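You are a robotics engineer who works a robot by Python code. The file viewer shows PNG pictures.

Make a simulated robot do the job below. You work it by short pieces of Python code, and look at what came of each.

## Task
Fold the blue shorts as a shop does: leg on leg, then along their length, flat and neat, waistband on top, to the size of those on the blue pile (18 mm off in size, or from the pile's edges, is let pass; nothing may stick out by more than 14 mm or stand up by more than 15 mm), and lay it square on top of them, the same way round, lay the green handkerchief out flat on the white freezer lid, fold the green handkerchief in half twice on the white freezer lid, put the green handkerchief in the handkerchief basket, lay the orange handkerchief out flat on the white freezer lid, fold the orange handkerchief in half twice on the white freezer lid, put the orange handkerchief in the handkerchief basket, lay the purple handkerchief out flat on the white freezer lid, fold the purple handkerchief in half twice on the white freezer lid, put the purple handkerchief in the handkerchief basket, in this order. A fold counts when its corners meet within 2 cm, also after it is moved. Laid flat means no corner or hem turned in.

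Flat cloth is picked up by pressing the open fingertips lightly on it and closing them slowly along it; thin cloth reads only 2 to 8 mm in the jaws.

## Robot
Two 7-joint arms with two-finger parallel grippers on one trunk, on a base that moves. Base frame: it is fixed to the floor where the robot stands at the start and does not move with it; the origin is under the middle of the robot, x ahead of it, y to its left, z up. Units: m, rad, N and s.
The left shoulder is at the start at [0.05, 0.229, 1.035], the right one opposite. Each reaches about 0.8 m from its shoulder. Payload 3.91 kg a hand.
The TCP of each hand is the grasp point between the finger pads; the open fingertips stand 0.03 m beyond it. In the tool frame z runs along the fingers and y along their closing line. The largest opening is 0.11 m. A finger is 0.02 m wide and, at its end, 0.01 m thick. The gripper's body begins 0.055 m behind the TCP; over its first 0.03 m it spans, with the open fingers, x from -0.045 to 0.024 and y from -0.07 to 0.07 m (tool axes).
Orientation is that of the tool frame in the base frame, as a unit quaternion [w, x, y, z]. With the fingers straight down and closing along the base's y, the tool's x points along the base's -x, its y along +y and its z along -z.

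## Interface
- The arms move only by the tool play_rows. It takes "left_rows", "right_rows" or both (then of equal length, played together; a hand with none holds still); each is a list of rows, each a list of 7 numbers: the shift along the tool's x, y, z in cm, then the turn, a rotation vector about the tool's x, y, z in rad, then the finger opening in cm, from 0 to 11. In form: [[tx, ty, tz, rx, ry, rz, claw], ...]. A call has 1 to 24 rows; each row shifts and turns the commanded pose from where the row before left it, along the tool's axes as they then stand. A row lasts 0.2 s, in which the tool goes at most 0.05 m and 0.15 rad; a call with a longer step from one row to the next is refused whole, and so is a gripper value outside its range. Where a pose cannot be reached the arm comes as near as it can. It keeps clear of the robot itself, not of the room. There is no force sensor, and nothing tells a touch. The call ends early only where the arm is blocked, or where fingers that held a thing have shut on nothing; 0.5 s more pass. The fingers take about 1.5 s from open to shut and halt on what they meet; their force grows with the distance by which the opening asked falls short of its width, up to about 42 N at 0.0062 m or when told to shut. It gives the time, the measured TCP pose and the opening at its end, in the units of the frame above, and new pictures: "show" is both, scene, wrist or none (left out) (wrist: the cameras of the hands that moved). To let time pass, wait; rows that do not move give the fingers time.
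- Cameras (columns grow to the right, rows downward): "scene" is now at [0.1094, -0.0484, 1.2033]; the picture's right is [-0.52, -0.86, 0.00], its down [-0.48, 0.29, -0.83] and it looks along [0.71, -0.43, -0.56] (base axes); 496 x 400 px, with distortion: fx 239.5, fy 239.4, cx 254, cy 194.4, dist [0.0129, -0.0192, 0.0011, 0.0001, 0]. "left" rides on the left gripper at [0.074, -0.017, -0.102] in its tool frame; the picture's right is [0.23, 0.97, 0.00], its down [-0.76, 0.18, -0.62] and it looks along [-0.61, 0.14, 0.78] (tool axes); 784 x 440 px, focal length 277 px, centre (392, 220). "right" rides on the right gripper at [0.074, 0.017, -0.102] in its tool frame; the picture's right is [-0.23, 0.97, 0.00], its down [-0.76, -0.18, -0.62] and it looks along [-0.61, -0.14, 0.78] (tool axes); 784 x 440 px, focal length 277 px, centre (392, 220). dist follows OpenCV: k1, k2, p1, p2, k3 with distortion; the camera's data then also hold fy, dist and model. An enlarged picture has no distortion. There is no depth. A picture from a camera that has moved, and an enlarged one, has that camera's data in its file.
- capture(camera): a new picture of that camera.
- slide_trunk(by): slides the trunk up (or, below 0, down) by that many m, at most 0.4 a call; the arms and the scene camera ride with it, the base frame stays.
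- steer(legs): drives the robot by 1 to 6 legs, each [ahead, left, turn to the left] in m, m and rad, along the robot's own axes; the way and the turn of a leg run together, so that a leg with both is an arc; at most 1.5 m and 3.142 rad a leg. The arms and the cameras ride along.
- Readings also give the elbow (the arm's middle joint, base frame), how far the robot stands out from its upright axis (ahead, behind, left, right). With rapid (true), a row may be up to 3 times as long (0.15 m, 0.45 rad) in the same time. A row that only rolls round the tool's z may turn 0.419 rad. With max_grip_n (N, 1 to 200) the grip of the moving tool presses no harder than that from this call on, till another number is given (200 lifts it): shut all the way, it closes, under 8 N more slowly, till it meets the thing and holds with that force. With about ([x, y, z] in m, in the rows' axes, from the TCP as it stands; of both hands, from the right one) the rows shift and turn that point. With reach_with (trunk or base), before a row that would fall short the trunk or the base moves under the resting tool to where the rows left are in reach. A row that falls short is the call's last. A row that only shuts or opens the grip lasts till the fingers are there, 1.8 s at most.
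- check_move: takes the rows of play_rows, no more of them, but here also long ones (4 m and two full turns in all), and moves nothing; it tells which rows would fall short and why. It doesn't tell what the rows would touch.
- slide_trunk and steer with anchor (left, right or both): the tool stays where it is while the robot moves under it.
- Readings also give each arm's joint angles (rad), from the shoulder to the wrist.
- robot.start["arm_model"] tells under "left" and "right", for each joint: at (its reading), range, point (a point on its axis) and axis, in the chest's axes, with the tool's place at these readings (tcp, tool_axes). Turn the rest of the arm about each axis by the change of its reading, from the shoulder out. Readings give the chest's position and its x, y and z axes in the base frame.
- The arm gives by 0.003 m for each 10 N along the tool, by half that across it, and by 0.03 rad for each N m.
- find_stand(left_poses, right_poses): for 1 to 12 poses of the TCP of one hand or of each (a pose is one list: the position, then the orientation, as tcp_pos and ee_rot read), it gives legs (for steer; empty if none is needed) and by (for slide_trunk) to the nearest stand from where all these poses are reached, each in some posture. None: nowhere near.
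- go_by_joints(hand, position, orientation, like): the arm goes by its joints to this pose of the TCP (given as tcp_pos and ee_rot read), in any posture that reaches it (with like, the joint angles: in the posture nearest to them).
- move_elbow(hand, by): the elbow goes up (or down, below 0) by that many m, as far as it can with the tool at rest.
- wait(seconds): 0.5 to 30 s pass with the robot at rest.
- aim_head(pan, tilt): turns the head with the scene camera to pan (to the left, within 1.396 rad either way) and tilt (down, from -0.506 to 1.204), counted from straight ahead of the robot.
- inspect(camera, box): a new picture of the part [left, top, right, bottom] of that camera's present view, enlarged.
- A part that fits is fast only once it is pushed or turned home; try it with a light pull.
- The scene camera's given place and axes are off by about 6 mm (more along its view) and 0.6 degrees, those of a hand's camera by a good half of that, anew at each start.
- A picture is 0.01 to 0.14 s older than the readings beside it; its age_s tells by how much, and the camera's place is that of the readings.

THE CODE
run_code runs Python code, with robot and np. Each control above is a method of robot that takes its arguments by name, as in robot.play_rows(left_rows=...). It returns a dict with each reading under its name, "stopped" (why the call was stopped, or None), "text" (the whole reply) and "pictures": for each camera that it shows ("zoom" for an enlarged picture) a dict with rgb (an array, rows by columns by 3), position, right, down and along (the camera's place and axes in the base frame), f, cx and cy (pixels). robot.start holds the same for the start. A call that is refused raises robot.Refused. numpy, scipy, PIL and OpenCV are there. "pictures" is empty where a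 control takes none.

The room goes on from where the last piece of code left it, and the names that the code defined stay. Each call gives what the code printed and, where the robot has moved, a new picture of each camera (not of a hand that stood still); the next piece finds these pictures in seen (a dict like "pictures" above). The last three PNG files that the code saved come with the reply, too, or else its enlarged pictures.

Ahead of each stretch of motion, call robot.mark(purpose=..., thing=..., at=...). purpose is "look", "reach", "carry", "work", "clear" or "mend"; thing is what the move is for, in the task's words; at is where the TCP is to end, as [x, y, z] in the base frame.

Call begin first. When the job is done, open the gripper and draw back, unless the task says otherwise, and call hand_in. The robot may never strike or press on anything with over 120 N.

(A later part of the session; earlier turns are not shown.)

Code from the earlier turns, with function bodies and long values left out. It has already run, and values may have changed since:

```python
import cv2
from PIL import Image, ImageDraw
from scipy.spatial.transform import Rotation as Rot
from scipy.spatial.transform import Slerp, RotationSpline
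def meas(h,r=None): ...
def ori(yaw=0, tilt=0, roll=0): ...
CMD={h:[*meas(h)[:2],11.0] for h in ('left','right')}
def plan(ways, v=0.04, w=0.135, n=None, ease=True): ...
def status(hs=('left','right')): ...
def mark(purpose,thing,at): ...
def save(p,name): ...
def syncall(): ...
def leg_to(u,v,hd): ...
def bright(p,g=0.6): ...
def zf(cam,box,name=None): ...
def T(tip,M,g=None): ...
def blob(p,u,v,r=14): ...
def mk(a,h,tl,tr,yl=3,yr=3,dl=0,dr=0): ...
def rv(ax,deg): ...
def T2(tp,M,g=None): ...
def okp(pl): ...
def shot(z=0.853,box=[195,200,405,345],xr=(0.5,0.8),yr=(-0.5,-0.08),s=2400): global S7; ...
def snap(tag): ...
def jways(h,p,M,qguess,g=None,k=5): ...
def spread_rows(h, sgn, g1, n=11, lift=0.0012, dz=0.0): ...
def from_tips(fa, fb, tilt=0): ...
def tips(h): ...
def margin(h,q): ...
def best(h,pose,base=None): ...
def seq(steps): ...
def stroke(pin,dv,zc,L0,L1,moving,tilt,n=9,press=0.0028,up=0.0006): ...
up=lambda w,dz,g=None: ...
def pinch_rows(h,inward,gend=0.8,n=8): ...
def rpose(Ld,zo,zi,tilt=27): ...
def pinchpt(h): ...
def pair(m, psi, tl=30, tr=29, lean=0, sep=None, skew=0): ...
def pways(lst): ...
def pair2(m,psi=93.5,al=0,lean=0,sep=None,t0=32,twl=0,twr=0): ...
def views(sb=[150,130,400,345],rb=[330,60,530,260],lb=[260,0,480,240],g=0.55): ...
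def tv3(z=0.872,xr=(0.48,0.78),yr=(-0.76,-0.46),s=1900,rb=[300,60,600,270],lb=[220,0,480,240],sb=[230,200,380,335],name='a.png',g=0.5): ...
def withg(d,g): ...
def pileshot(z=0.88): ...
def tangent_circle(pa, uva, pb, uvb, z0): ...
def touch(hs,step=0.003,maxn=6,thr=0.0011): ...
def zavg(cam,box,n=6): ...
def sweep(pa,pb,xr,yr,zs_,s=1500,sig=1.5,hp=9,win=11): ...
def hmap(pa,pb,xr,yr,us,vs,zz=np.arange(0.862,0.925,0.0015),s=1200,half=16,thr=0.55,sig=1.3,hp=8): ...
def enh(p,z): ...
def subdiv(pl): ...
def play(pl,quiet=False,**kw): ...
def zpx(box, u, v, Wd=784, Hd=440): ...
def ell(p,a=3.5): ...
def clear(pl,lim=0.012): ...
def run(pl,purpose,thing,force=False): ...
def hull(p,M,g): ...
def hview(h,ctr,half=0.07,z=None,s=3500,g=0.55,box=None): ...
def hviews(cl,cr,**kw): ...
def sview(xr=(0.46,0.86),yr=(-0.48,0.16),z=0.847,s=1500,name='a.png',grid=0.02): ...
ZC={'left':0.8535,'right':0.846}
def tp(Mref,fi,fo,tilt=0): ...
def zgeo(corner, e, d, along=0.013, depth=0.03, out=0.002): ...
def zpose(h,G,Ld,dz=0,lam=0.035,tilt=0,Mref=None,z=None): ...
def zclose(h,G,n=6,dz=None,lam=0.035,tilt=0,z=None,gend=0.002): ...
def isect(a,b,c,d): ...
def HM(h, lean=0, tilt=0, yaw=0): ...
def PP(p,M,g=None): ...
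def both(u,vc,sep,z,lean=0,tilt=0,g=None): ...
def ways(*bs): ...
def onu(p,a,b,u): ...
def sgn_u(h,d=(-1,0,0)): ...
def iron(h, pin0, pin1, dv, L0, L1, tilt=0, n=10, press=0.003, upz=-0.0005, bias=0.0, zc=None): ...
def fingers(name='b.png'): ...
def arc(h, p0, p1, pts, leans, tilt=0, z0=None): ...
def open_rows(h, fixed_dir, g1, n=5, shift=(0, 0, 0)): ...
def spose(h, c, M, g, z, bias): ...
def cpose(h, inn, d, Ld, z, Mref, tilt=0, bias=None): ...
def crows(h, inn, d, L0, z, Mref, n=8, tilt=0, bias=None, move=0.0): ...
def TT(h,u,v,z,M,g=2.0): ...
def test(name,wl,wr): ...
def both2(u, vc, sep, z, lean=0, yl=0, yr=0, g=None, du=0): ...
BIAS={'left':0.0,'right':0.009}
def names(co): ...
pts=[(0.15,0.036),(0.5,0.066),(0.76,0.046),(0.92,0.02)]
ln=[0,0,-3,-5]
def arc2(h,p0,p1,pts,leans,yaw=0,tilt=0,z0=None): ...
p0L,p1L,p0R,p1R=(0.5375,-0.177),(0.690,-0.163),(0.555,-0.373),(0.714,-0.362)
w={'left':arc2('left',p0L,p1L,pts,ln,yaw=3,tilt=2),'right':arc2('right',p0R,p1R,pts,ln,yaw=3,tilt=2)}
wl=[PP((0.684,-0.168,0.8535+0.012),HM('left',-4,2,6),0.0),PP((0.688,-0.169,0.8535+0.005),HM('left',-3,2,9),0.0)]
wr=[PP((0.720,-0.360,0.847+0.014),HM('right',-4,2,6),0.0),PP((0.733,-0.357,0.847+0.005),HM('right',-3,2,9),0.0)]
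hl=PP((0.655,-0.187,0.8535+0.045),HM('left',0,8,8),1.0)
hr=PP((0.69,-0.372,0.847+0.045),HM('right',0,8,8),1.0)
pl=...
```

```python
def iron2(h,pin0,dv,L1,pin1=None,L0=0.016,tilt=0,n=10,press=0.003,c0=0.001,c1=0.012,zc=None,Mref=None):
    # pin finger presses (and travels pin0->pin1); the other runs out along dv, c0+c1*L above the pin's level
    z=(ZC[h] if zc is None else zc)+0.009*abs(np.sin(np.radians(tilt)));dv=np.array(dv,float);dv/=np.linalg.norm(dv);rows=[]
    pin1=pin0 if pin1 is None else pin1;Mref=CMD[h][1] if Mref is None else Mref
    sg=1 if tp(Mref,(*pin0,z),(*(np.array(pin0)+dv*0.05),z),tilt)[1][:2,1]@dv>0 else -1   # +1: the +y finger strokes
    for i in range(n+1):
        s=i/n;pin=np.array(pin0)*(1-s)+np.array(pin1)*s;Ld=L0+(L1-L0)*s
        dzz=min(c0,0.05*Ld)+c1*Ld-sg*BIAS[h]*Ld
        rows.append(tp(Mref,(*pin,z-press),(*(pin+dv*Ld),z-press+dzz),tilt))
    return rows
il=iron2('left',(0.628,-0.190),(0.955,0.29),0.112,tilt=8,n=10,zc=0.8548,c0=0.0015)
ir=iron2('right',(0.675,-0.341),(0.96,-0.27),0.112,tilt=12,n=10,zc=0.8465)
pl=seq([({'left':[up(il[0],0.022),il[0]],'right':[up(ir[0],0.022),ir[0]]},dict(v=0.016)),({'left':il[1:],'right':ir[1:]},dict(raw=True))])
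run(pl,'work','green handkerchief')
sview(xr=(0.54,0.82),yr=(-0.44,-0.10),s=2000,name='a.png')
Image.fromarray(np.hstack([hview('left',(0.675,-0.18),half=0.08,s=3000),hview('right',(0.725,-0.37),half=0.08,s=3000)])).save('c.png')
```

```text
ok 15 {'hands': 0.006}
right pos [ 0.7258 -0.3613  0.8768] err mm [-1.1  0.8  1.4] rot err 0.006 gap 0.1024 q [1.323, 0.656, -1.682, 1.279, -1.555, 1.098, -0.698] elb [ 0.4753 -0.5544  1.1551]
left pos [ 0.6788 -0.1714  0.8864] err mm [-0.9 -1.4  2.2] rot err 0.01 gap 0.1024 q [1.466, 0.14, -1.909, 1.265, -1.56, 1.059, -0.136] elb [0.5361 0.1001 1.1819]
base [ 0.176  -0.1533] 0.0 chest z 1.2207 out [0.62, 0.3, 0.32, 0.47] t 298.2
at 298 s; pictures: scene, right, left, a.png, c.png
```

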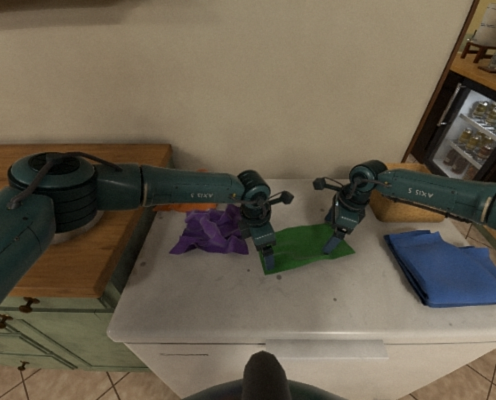

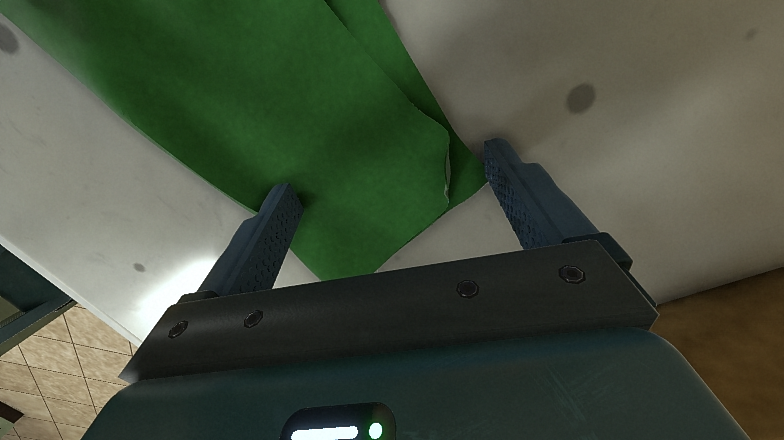

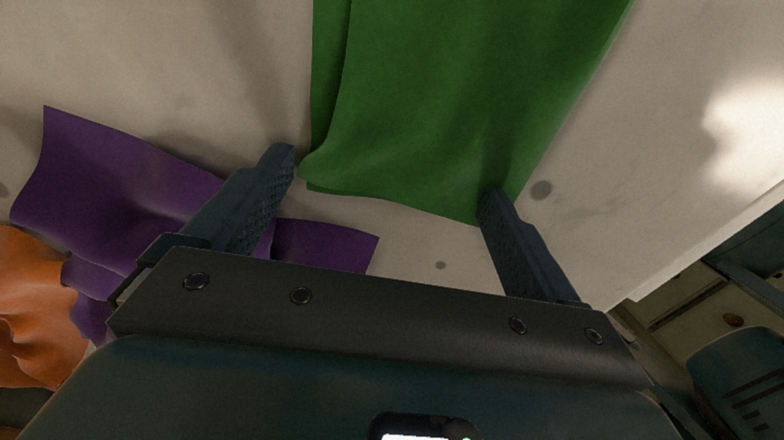

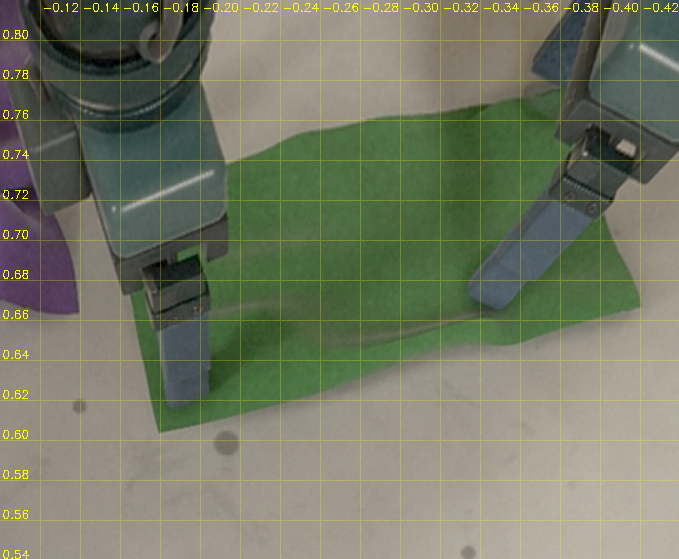

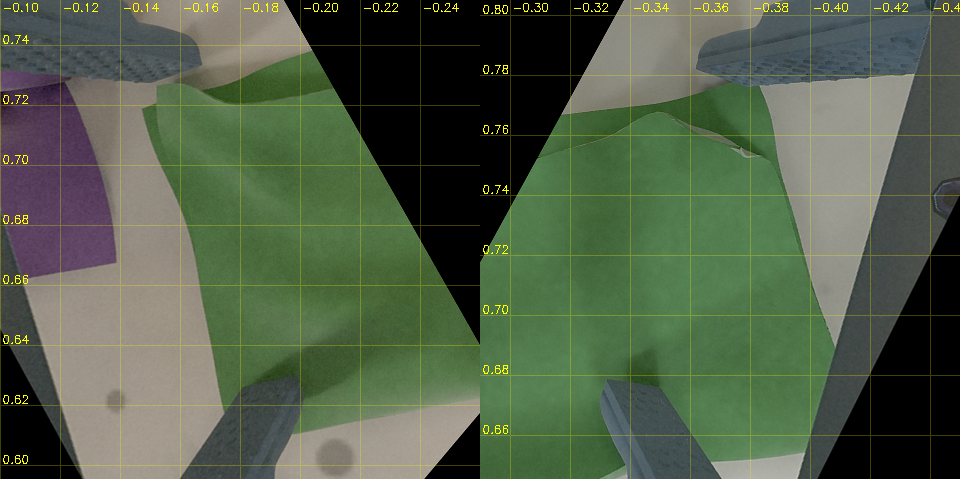

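```python
R_=zf('right',[385,100,515,230]);save(bright(R_,0.45),'a.png')
S=zf('scene',[305,210,365,260]);save(bright(S,0.5),'b.png')
```

```text
at 298 s; pictures: a.png, b.png
```

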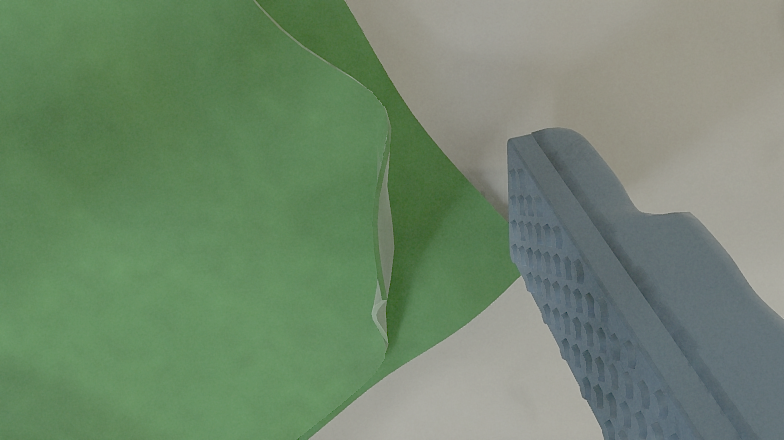

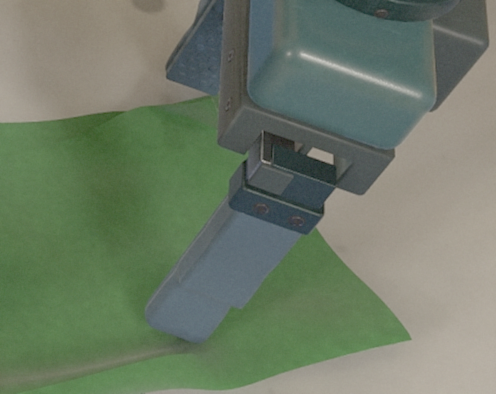

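```python
dv=np.array([0.95,-0.31]);dv/=np.linalg.norm(dv);pin=np.array([0.722,-0.357])
ir=iron2('right',pin,dv,0.040,L0=0.014,tilt=0,n=3,zc=0.8465,c0=0.0008,c1=0.0)
ir2=iron2('right',pin,dv,0.056,L0=0.040,tilt=0,n=3,zc=0.8465,press=0.006,c0=-0.0006,c1=0.0)
cl,cr=CMD['left'],CMD['right']
hl=PP((0.60,-0.15,0.8535+0.06),ori(-40,35),4.5)
pl=seq([({'left':[up(cl,0.028,9.5),hl],'right':[up(cr,0.035,9.5),up(ir[0],0.03)]},dict(v=0.025)),({'right':[ir[0]]},dict(n=3)),({'right':ir[1:]+ir2},dict(raw=True)),({'right':[up(ir2[-1],0.04)]},dict(n=3))])
run(pl,'work','green handkerchief');robot.wait(seconds=0.5)
sview(xr=(0.54,0.82),yr=(-0.44,-0.10),s=2000,name='a.png')
Image.fromarray(hview('right',(0.745,-0.37),half=0.06,s=4500)).save('c.png')
R_=zf('right',[330,80,500,230]);save(bright(R_,0.45),'b.png')
```

```text
ok 21 {'hands': 0.034}
right pos [ 0.7488 -0.3655  0.9103] err mm [-0.4  0.4  0.4] rot err 0.002 gap 0.0458 q [1.417, 0.511, -1.712, 1.11, -1.581, 1.33, -0.651] elb [ 0.5022 -0.5162  1.1761]
left pos [ 0.5868 -0.1393  0.9377] err mm [-0.1 -0.4 -0.4] rot err 0.005 gap 0.0455 q [1.457, 0.534, -1.913, 2.107, -2.466, 0.977, 1.203] elb [0.5025 0.218  1.1832]
base [ 0.176  -0.1533] 0.0 chest z 1.2214 out [0.64, 0.3, 0.44, 0.43] t 302.9
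at 303 s; pictures: scene, right, left, a.png, c.png, b.png
```

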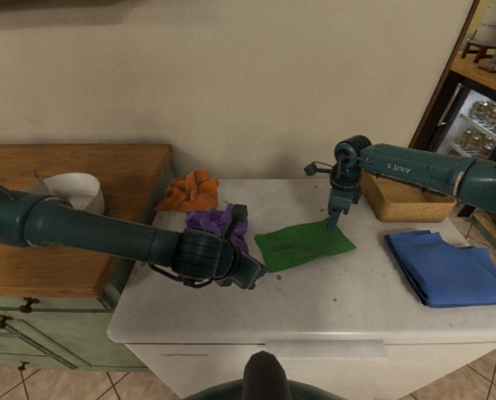

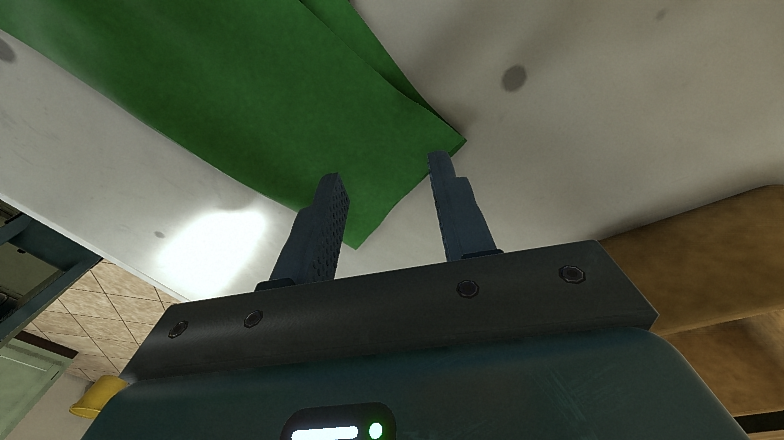

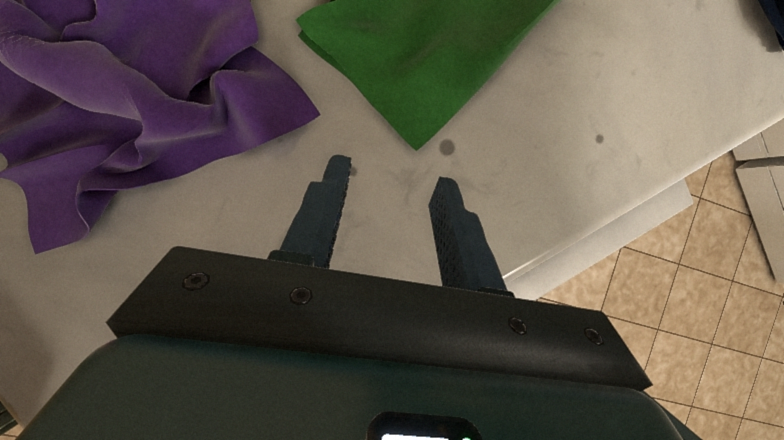

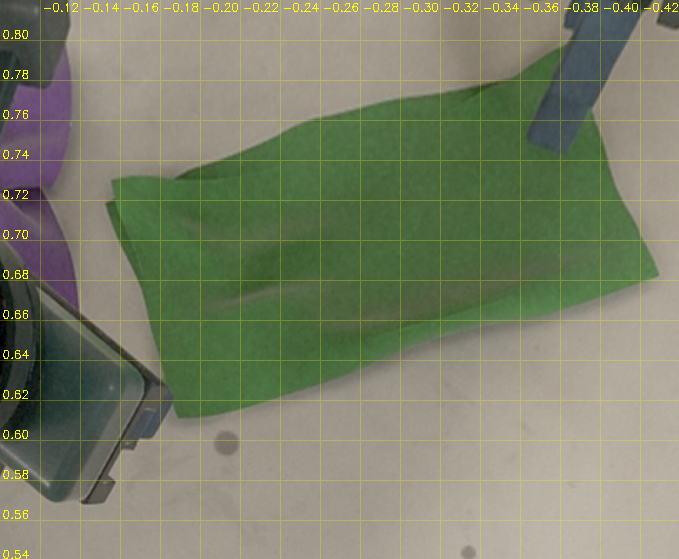

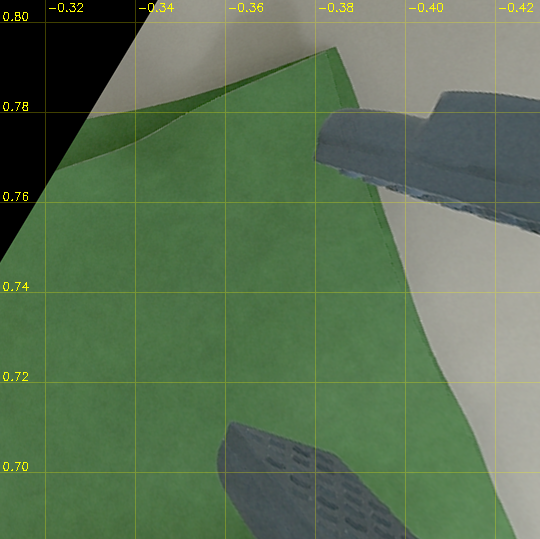

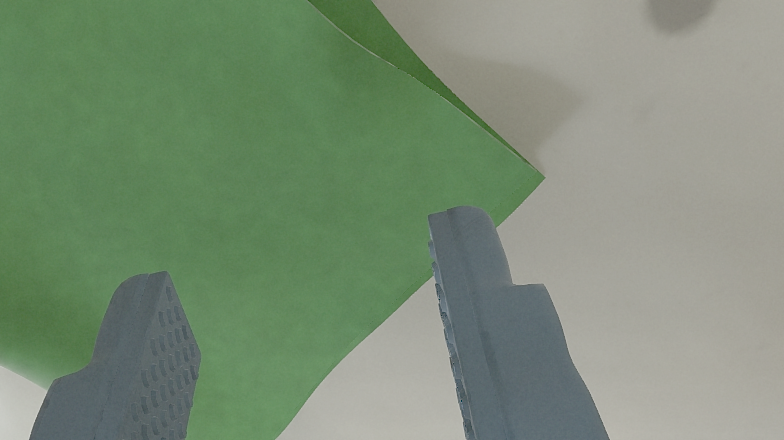

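```python
KL,BL,KR,BR=map(np.array,[(0.607,-0.178),(0.719,-0.150),(0.680,-0.426),(0.794,-0.384)])
av=(BR-BL)/np.linalg.norm(BR-BL);bv=np.array([-av[1],av[0]]);YW=np.degrees(np.arctan2(bv[1],bv[0]));print(av,bv,YW)
def FP(h,p,z,yaw,tilt,lean=0,g=0.0):
    # lean>0: fingertips point back along -av
    Mx=rv([*bv,0],lean)@ori(yaw,tilt);return T((*p,z+(0.007 if h=='left' else 0)),Mx,g)
print(FP('left',KL,0.85,YW,0,20)[1][:,2])
for tl,tr,ln in [(45,0,0),(38,-5,0),(35,-10,0),(40,0,-12)]:
    s0L,s1L=KL+0.022*bv+0.04*av,KR+0.022*bv-0.04*av;s0R,s1R=BL-0.022*bv+0.04*av,BR-0.022*bv-0.04*av
    wl=[FP('left',s0L,0.89,YW,tl,g=4),FP('left',s0L,0.847,YW,tl),FP('left',(s0L+s1L)/2,0.915,YW,tl,ln/2),FP('left',s1L,0.852,YW,tl,ln)]
    wr=[FP('right',s0R,0.89,YW,tr,g=4),FP('right',s0R,0.847,YW,tr),FP('right',(s0R+s1R)/2,0.915,YW,tr,ln/2),FP('right',s1R,0.852,YW,tr,ln)]
    test(str((tl,tr,ln)),wl,wr)
```

```text
[ 0.3052 -0.9523] [0.9523 0.3052] 17.771320822908773
[-0.1044  0.3257 -0.9397]
(45, 0, 0) 17 {'hands': 0.031} left hand would fall short: row 15, 16, 17 (row 15: joint 2 at its end (1 is at the shoulder); short by 0.024 m and 0.0 rad; no clear posture reaches the last pose from here; it does with the base 0.0 m ahead and -0.1 to the left; it does with the tool turned by [-0.367, 0.017, -0.367] rad about the base axes; with reach_with the robot looks for a place from which the rows are in reach)

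(38, -5, 0) 17 {'hands': 0.02} left hand would fall short: row 15, 16, 17 (row 15: joint 2 at its end (1 is at the shoulder); short by 0.021 m and 0.0 rad; no clear posture reaches the last pose from here; it does with the base 0.0 m ahead and -0.1 to the left; it does with the tool turned by [-0.419, 0.017, -0.332] rad about the base axes; with reach_with the robot looks for a place from which the rows are in reach)

(35, -10, 0) 17 {'hands': 0.023} left hand would fall short: row 15, 16, 17 (row 15: joint 2 at its end (1 is at the shoulder); short by 0.02 m and 0.0 rad; no clear posture reaches the last pose from here; it does with the base 0.0 m ahead and -0.1 to the left; it does with the tool turned by [-0.436, 0.017, -0.297] rad about the base axes; with reach_with the robot looks for a place from which the rows are in reach)

(40, 0, -12) 17 {'hands': 0.022} left hand would fall short: row 16, 17 (row 16: joint 2 at its end (1 is at the shoulder); short by 0.022 m and 0.017 rad; no clear posture reaches the last pose from here; it does with the base 0.0 m ahead and -0.1 to the left; it does with the tool turned by [-0.209, -0.035, -0.157] rad about the base axes; with reach_with the robot looks for a place from which the rows are in reach)
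at 303 s; pictures: scene
```

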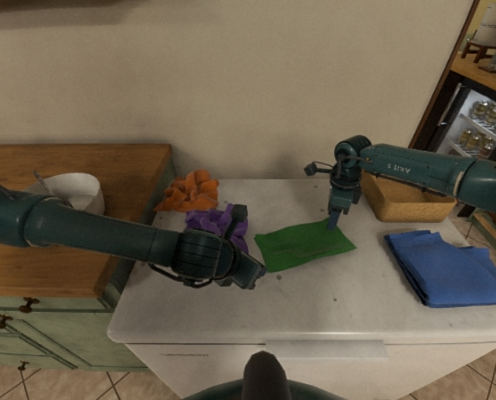

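```python
lg=leg_to(0.174,-0.253,0);print(lg)
mark('reach','green handkerchief',(0.63,-0.21,0.93))
last=robot.steer(legs=[lg],anchor='right');print(last['stopped'],last['text'][:200]);syncall();status()
sview(xr=(0.54,0.84),yr=(-0.46,-0.10),s=2000,name='a.png');
```

```text
[-0.0020016521890279804, -0.09965523019440012, 0.0]
None clock: 305.8
left_tcp_pos: [0.4733, -0.4187, 0.9375]
left_ee_rot: [0.149, 0.828, -0.471, 0.264]
left_finger_gap: 0.0455
left_joint angles: [1.457, 0.534, -1.913, 2.107, -2.466, 0.977, 1.203]
left_elbo
left pos [ 0.5849 -0.2392  0.9375] err mm [0. 0. 0.] rot err 0.0 gap 0.0455 q [1.457, 0.534, -1.913, 2.107, -2.466, 0.977, 1.203] elb [0.5009 0.1187 1.1829]
right pos [ 0.7485 -0.3659  0.9109] err mm [0. 0. 0.] rot err 0.0 gap 0.0458 q [1.412, 0.284, -1.703, 1.014, -1.593, 1.349, -0.517] elb [ 0.5232 -0.549   1.1702]
base [ 0.1739 -0.2554] -0.002 chest z 1.2214 out [0.64, 0.3, 0.44, 0.36] t 305.8
at 306 s; pictures: scene, left, a.png
```

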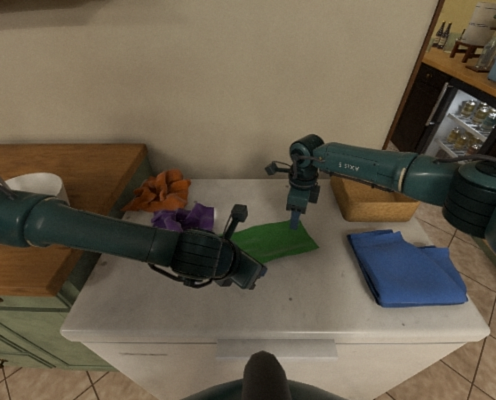

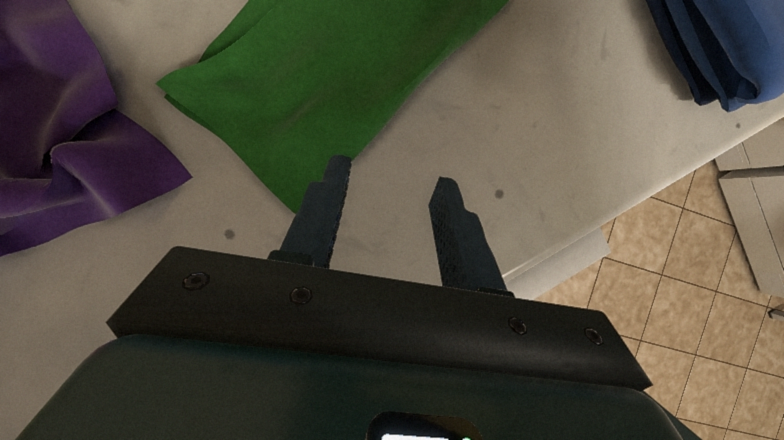

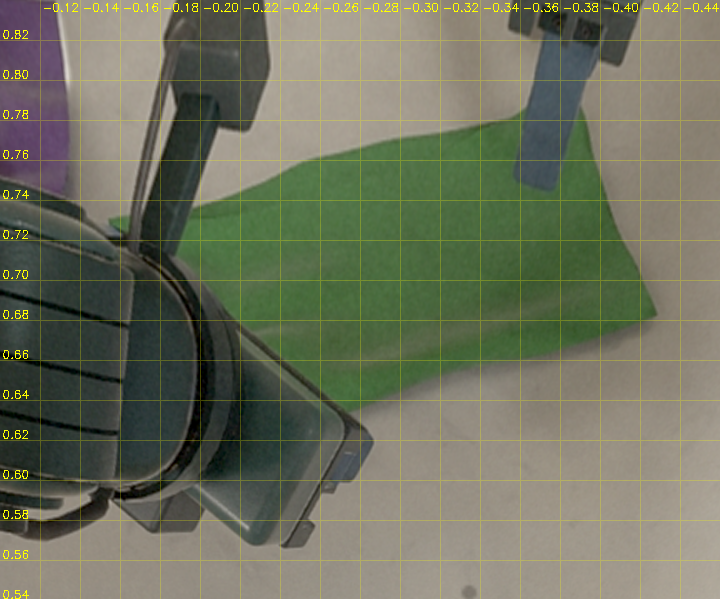

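```python
TL_,TR_=40,0
def seqY(tl,tr,ln):
    s0L,s1L=KL+0.022*bv+0.04*av,KR+0.022*bv-0.04*av;s0R,s1R=BL-0.022*bv+0.04*av,BR-0.022*bv-0.04*av
    wl=[FP('left',s0L,0.89,YW,tl,g=4),FP('left',s0L,0.847,YW,tl),FP('left',(s0L+s1L)/2,0.915,YW,tl,ln/2),FP('left',s1L,0.852,YW,tl,ln)]
    wr=[FP('right',s0R,0.89,YW,tr,g=4),FP('right',s0R,0.847,YW,tr),FP('right',(s0R+s1R)/2,0.915,YW,tr,ln/2),FP('right',s1R,0.852,YW,tr,ln)]
    return wl,wr
for a_ in [(40,0,0),(40,0,15),(36,-6,0)]: test(str(a_),*seqY(*a_))
```

```text
(40, 0, 0) 17 {'hands': 0.022} every row is in reach

(40, 0, 15) 17 {'hands': 0.022} left hand would fall short: row 17 (row 17: joint 2 at its end (1 is at the shoulder); short by 0.026 m and 0.017 rad; no clear posture reaches the last pose from here; it does with the base 0.0 m ahead and -0.1 to the left; it does with the tool turned by [-0.14, -0.14, -0.157] rad about the base axes; with reach_with the robot looks for a place from which the rows are in reach)

(36, -6, 0) 17 {'hands': 0.016} every row is in reach
at 306 s; pictures: scene
```

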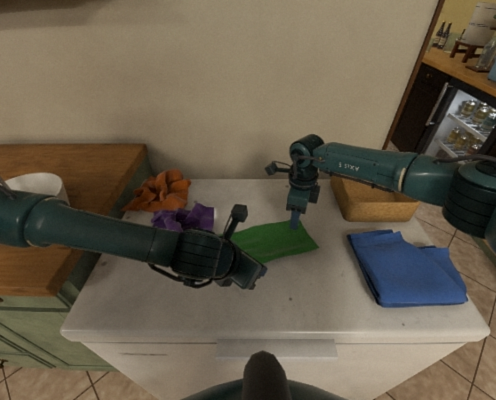

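```python
def geoY(KL,BL,dep=0.042):
    return KL+0.021*bv+(dep+0.005)*av,BL-0.023*bv+(dep+0.005)*av
inL,inR=geoY(KL,BL)
Pl=cpose('left',inL,av,0.049,0.8537,ori(YW,TL_),tilt=TL_);Pr=cpose('right',inR,av,0.049,0.8465,ori(YW),tilt=0)
print(Pl[1][:,2],Pr[1][:,0])
pl=plan({'left':[(CMD['left'][0]*0.5+0.5*up(Pl,0.05)[0]+np.array([-0.02,0,0]),Slerp([0,1],Rot.from_matrix([CMD['left'][1],Pl[1]]))(0.6).as_matrix(),4.2),up(Pl,0.035)],
         'right':[PP((0.745,-0.29,0.905),ori(45),4.2),up(Pr,0.035)]},v=0.03)
run(pl,'reach','green handkerchief')
def hv2(h,c,half=0.07,s=3500,box=None): return hview(h,c,half=half,s=s,box=box or [200,0,600,260])
Image.fromarray(np.hstack([hv2('left',(0.66,-0.19)),hv2('right',(0.68,-0.18))])).save('c.png')
```

```text
[ 0.6121  0.1962 -0.766 ] [0.9523 0.3052 0.    ]
ok 9 {'hands': 0.029}
left pos [ 0.6159 -0.1999  0.9181] err mm [ 0.4 -1.   0.6] rot err 0.002 gap 0.0394 q [1.319, 0.309, -1.848, 1.922, -2.553, 1.649, 2.056] elb [0.5163 0.0535 1.142 ]
right pos [ 0.7043 -0.1789  0.9114] err mm [ 0.2 -0.2 -0.1] rot err 0.005 gap 0.04 q [1.384, -0.168, -1.707, 0.782, -1.621, 1.367, 0.651] elb [ 0.5213 -0.4102  1.1631]
base [ 0.1739 -0.255 ] -0.002 chest z 1.2221 out [0.63, 0.3, 0.36, 0.3] t 308.8
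at 309 s; pictures: scene, right, left, c.png
```

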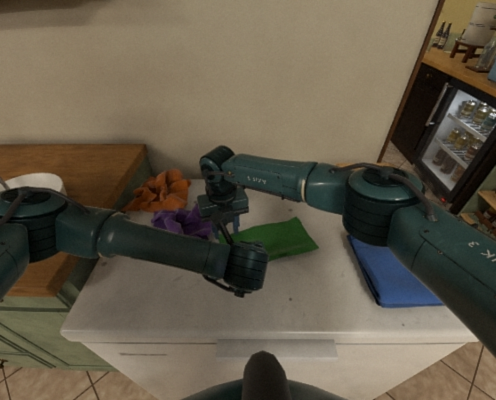

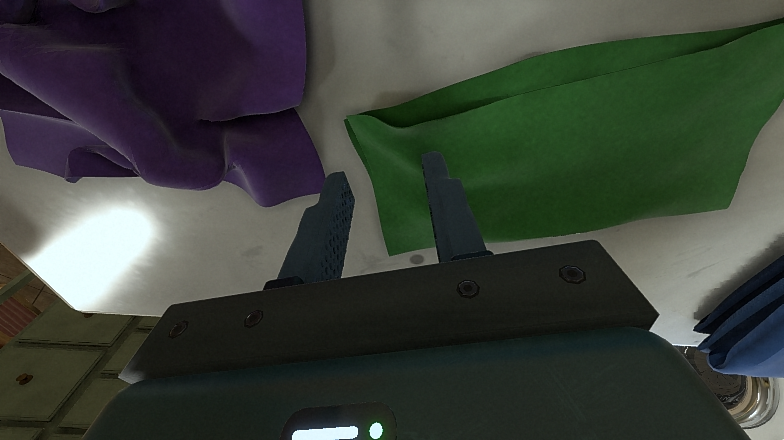

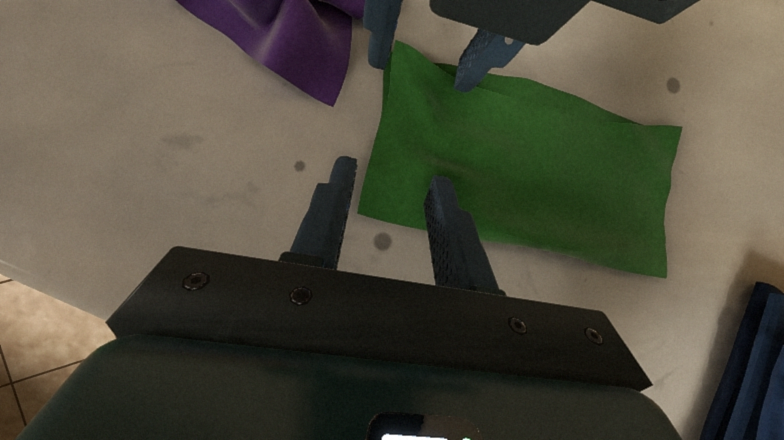

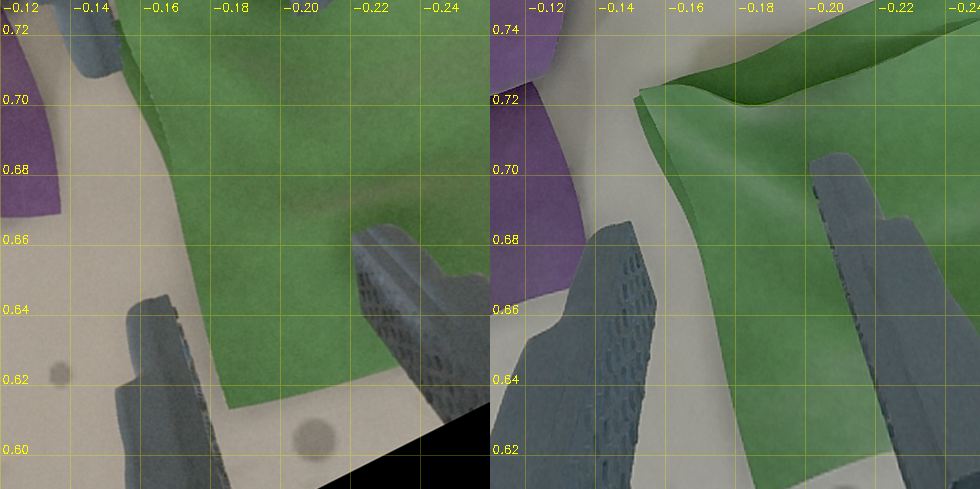

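```python
eL=np.array([0.632,-0.1805]);eR=np.array([0.694,-0.165])
inL=eL+av*0.047;inR=eR+av*0.047
Z1={'left':0.8537-0.005,'right':0.8460-0.0055}
P={'left':cpose('left',inL,av,0.049,Z1['left'],ori(YW,TL_),tilt=TL_),'right':cpose('right',inR,av,0.049,Z1['right'],ori(YW))}
ZR={'left':crows('left',inL,av,0.049,Z1['left'],ori(YW,TL_),n=8,tilt=TL_),'right':crows('right',inR,av,0.049,Z1['right'],ori(YW),n=8)}
pl=seq([({h:[up(P[h],0.018),P[h]] for h in P},dict(v=0.012,n=4))])
run(pl,'reach','green handkerchief');print(tips('left'),tips('right'))
```

```text
ok 4 {'hands': 0.022}
right pos [ 0.701  -0.1865  0.8754] err mm [0.  0.2 4.9] rot err 0.007 gap 0.0386 q [1.321, -0.162, -1.738, 0.761, -1.653, 1.302, 0.639] elb [ 0.5176 -0.4114  1.1441]
left pos [ 0.6205 -0.2088  0.8825] err mm [ 0. -1.  5.] rot err 0.011 gap 0.0394 q [1.251, 0.26, -1.888, 1.812, -2.621, 1.597, 2.068] elb [0.513  0.0384 1.1208]
base [ 0.1739 -0.255 ] -0.002 chest z 1.2224 out [0.63, 0.3, 0.35, 0.3] t 310.3
(array([ 0.6316, -0.1793,  0.8597]), array([ 0.6467, -0.2263,  0.8597])) (array([ 0.6936, -0.1632,  0.8455]), array([ 0.7085, -0.2095,  0.8453]))
at 310 s; pictures: scene, right, left
```

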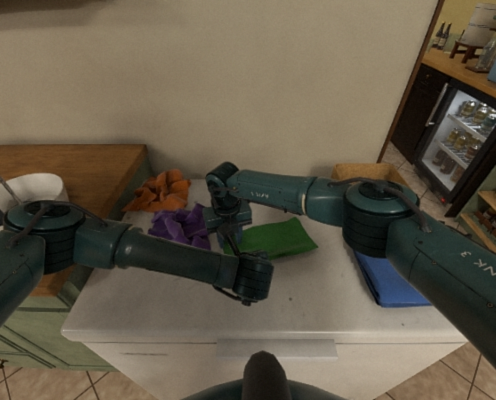

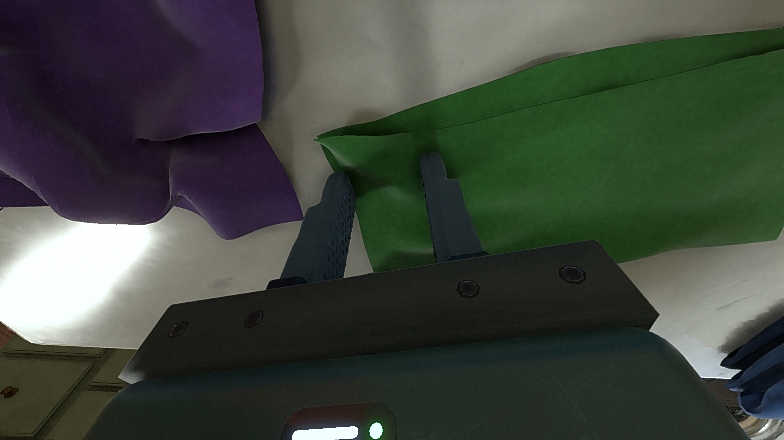

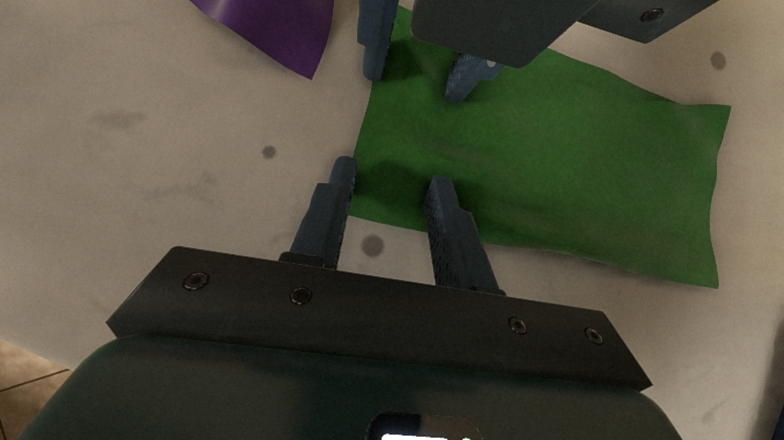

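```python
mark('reach','green handkerchief',ZR['right'][-1][0]);play({h:ZR[h][:4] for h in ZR})
def fingers2(name='b.png'):
    L_=zf('left',[270,20,530,250]);R_=zf('right',[260,70,520,300])
    Image.fromarray(np.hstack([cv2.resize(bright(L_,0.55)['rgb'],(600,530)),cv2.resize(bright(R_,0.55)['rgb'],(600,530))])).save(name)
fingers2()
```

```text
left pos [ 0.6236 -0.2176  0.8824] err mm [ 0.1 -0.5  5. ] rot err 0.013 gap 0.0191 q [1.248, 0.232, -1.88, 1.782, -2.616, 1.599, 2.063] elb [0.5148 0.0305 1.1192]
right pos [ 0.703  -0.1941  0.8754] err mm [-0.9  1.9  5. ] rot err 0.007 gap 0.0177 q [1.323, -0.136, -1.735, 0.784, -1.649, 1.299, 0.634] elb [ 0.5193 -0.4193  1.1442]
base [ 0.1739 -0.255 ] -0.002 chest z 1.2222 out [0.63, 0.3, 0.34, 0.3] t 311.5
at 311 s; pictures: scene, right, left, b.png
```

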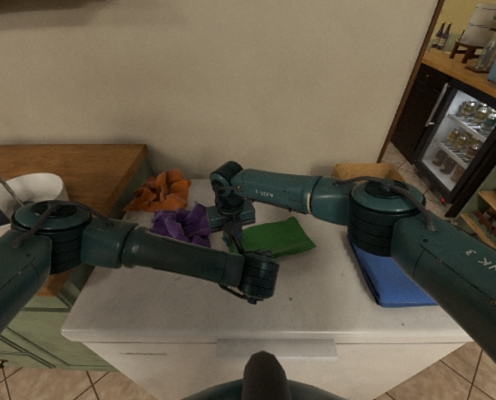

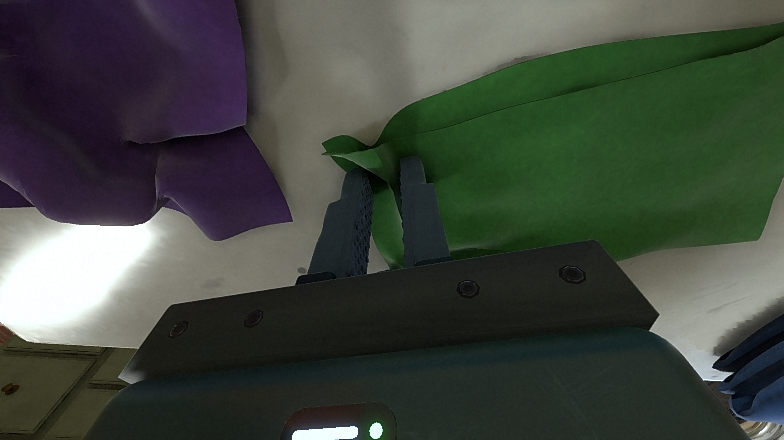

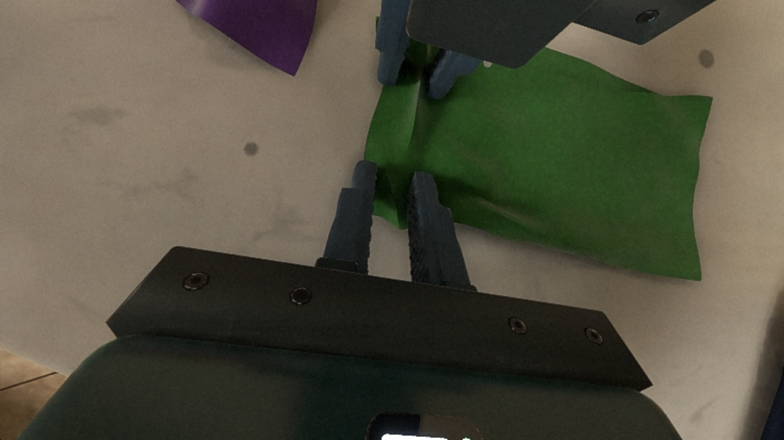

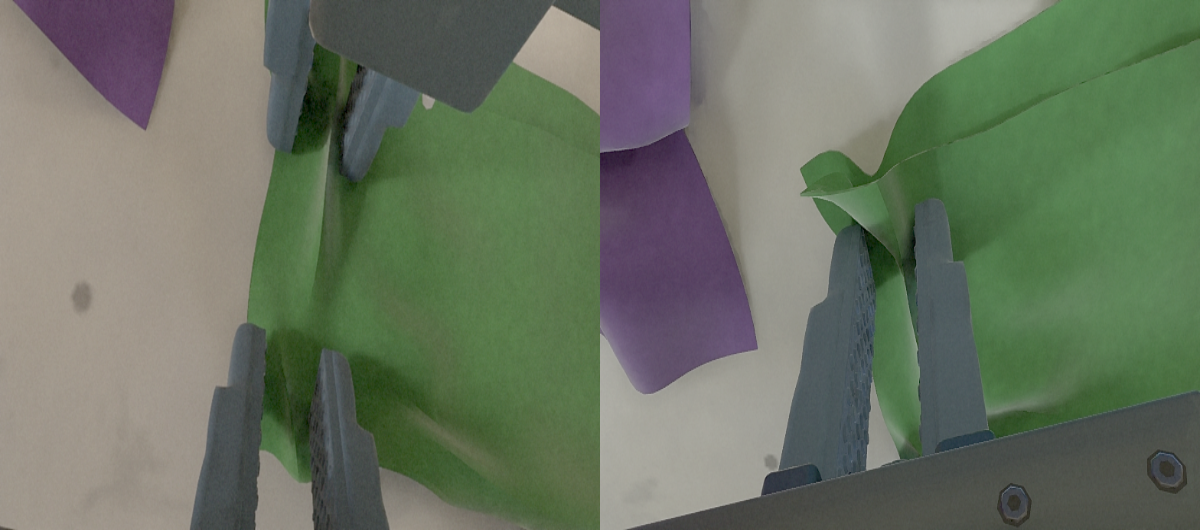

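```python
mark('reach','green handkerchief',ZR['right'][-1][0]);play({h:ZR[h][4:] for h in ZR})
fingers2('a.png')
gl,gr=meas('left')[2],meas('right')[2]
if 0.001<gl and 0.001<gr<0.0065:
    w={h:[(CMD[h][0]+np.array([*(av*0.008),0.028]),CMD[h][1],0.0)] for h in CMD}
    run(plan(w,n=3),'work','green handkerchief');fingers2()
```

```text
left pos [ 0.6263 -0.2252  0.8825] err mm [0.1 0.2 5.2] rot err 0.011 gap 0.0026 q [1.246, 0.209, -1.873, 1.754, -2.609, 1.597, 2.054] elb [0.5153 0.0232 1.1181]
right pos [ 0.7056 -0.2017  0.8756] err mm [-1.   2.6  5.3] rot err 0.009 gap 0.0023 q [1.325, -0.11, -1.731, 0.803, -1.646, 1.295, 0.625] elb [ 0.5211 -0.4272  1.1449]
base [ 0.1739 -0.255 ] -0.002 chest z 1.2222 out [0.63, 0.3, 0.33, 0.3] t 312.6
ok 3 {'hands': 0.022}
left pos [ 0.6288 -0.2336  0.9061] err mm [ 0.2 -0.6  0.8] rot err 0.004 gap 0.002 q [1.281, 0.199, -1.829, 1.777, -2.559, 1.632, 2.026] elb [0.5197 0.0192 1.1291]
right pos [ 0.7089 -0.2117  0.8985] err mm [-0.1  0.2  0.2] rot err 0.004 gap 0.0023 q [1.372, -0.061, -1.717, 0.88, -1.634, 1.333, 0.648] elb [ 0.5265 -0.442   1.1579]
base [ 0.1739 -0.255 ] -0.002 chest z 1.2221 out [0.64, 0.3, 0.33, 0.3] t 314.1
at 314 s; pictures: scene, right, left, a.png, b.png
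```

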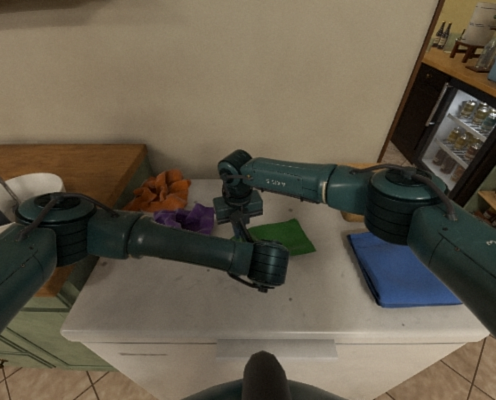

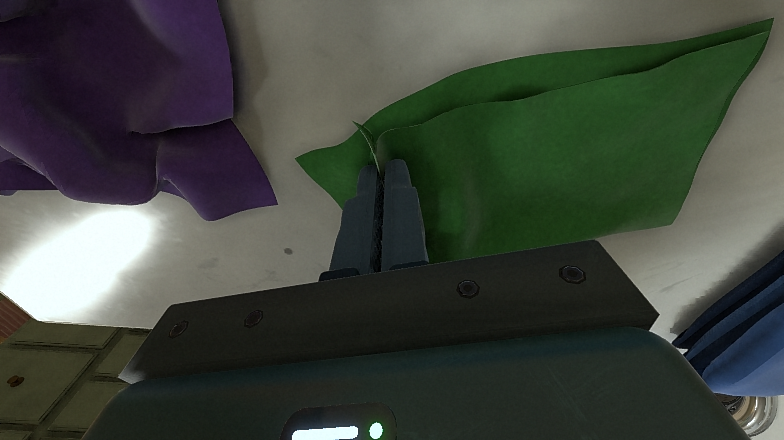

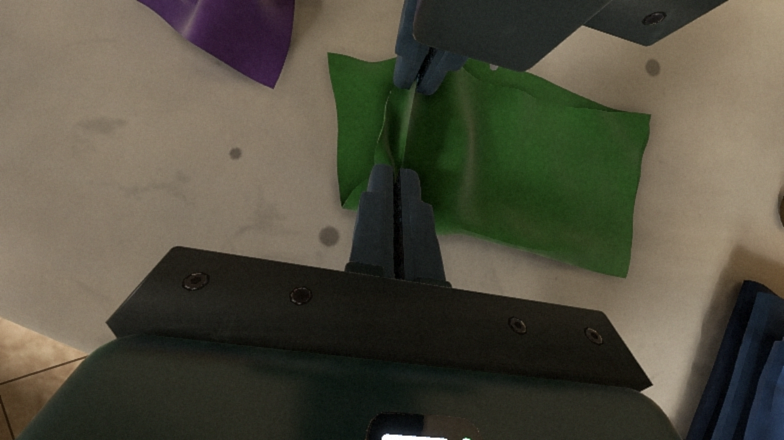

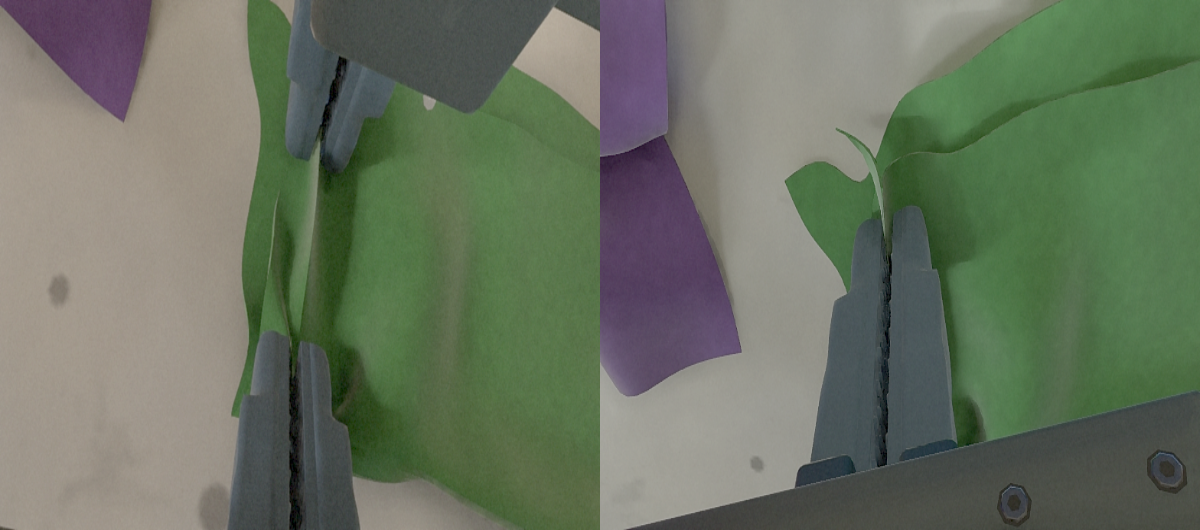

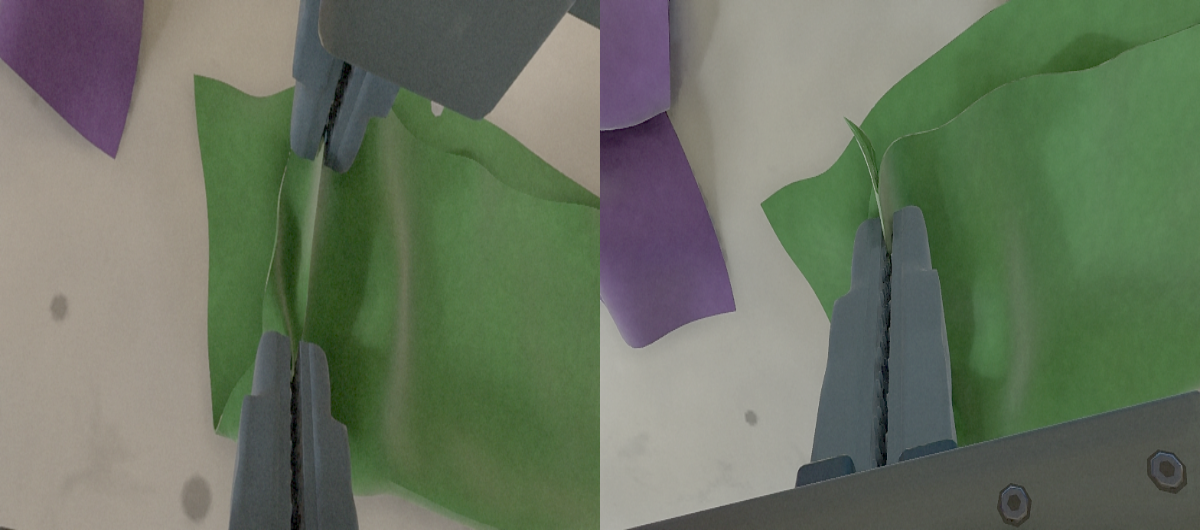

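```python
Image.fromarray(np.hstack([hv2('left',(0.67,-0.20)),hv2('right',(0.68,-0.19))])).save('c.png');print(tips('left'),tips('right'))
```

```text
(array([ 0.6453, -0.2221,  0.8831]), array([ 0.649 , -0.2335,  0.8831])) (array([ 0.707 , -0.2055,  0.8686]), array([ 0.7108, -0.2172,  0.8684]))
at 314 s; pictures: c.png
```

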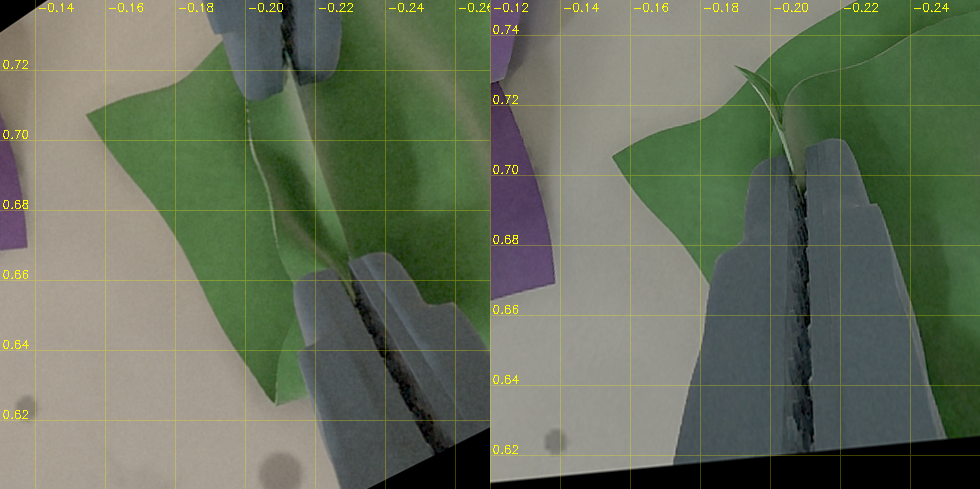

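```python
inR=np.array([0.714,-0.236]);LR=0.062
Pr=cpose('right',inR,av,LR,0.8455-0.0055,ori(YW),bias=0.006)
zr=crows('right',inR,av,LR,0.8455-0.0055,ori(YW),n=10,bias=0.006)
cl,cr=CMD['left'],CMD['right']
l1=(cl[0]+np.array([*(-av*0.004),-0.016]),cl[1],0.0)
pl=seq([({'left':[l1],'right':[(cr[0]+np.array([*(-av*0.004),-0.014]),cr[1],0.0)]},dict(n=2)),({'right':[up(Pr,0.0135)]},dict(n=5)),({'right':[Pr]},dict(n=2)),({'right':zr[:4]},dict(raw=True))])
run(pl,'mend','green handkerchief');fingers2();print(tips('right'))
```

```text
ok 13 {'hands': 0.017}
right pos [ 0.7076 -0.2154  0.8752] err mm [-0.2  1.1  5.3] rot err 0.008 gap 0.0287 q [1.333, -0.07, -1.738, 0.852, -1.656, 1.299, 0.641] elb [ 0.523  -0.4392  1.146 ]
left pos [ 0.6274 -0.2299  0.8902] err mm [ 0.  -0.7  0.9] rot err 0.002 gap 0.002 q [1.271, 0.199, -1.866, 1.759, -2.574, 1.6, 2.049] elb [0.5183 0.0201 1.124 ]
base [ 0.1739 -0.255 ] -0.003 chest z 1.2211 out [0.63, 0.3, 0.33, 0.3] t 319.0
(array([ 0.7019, -0.197 ,  0.8452]), array([ 0.7137, -0.2338,  0.8452]))
at 319 s; pictures: scene, right, left, b.png
```

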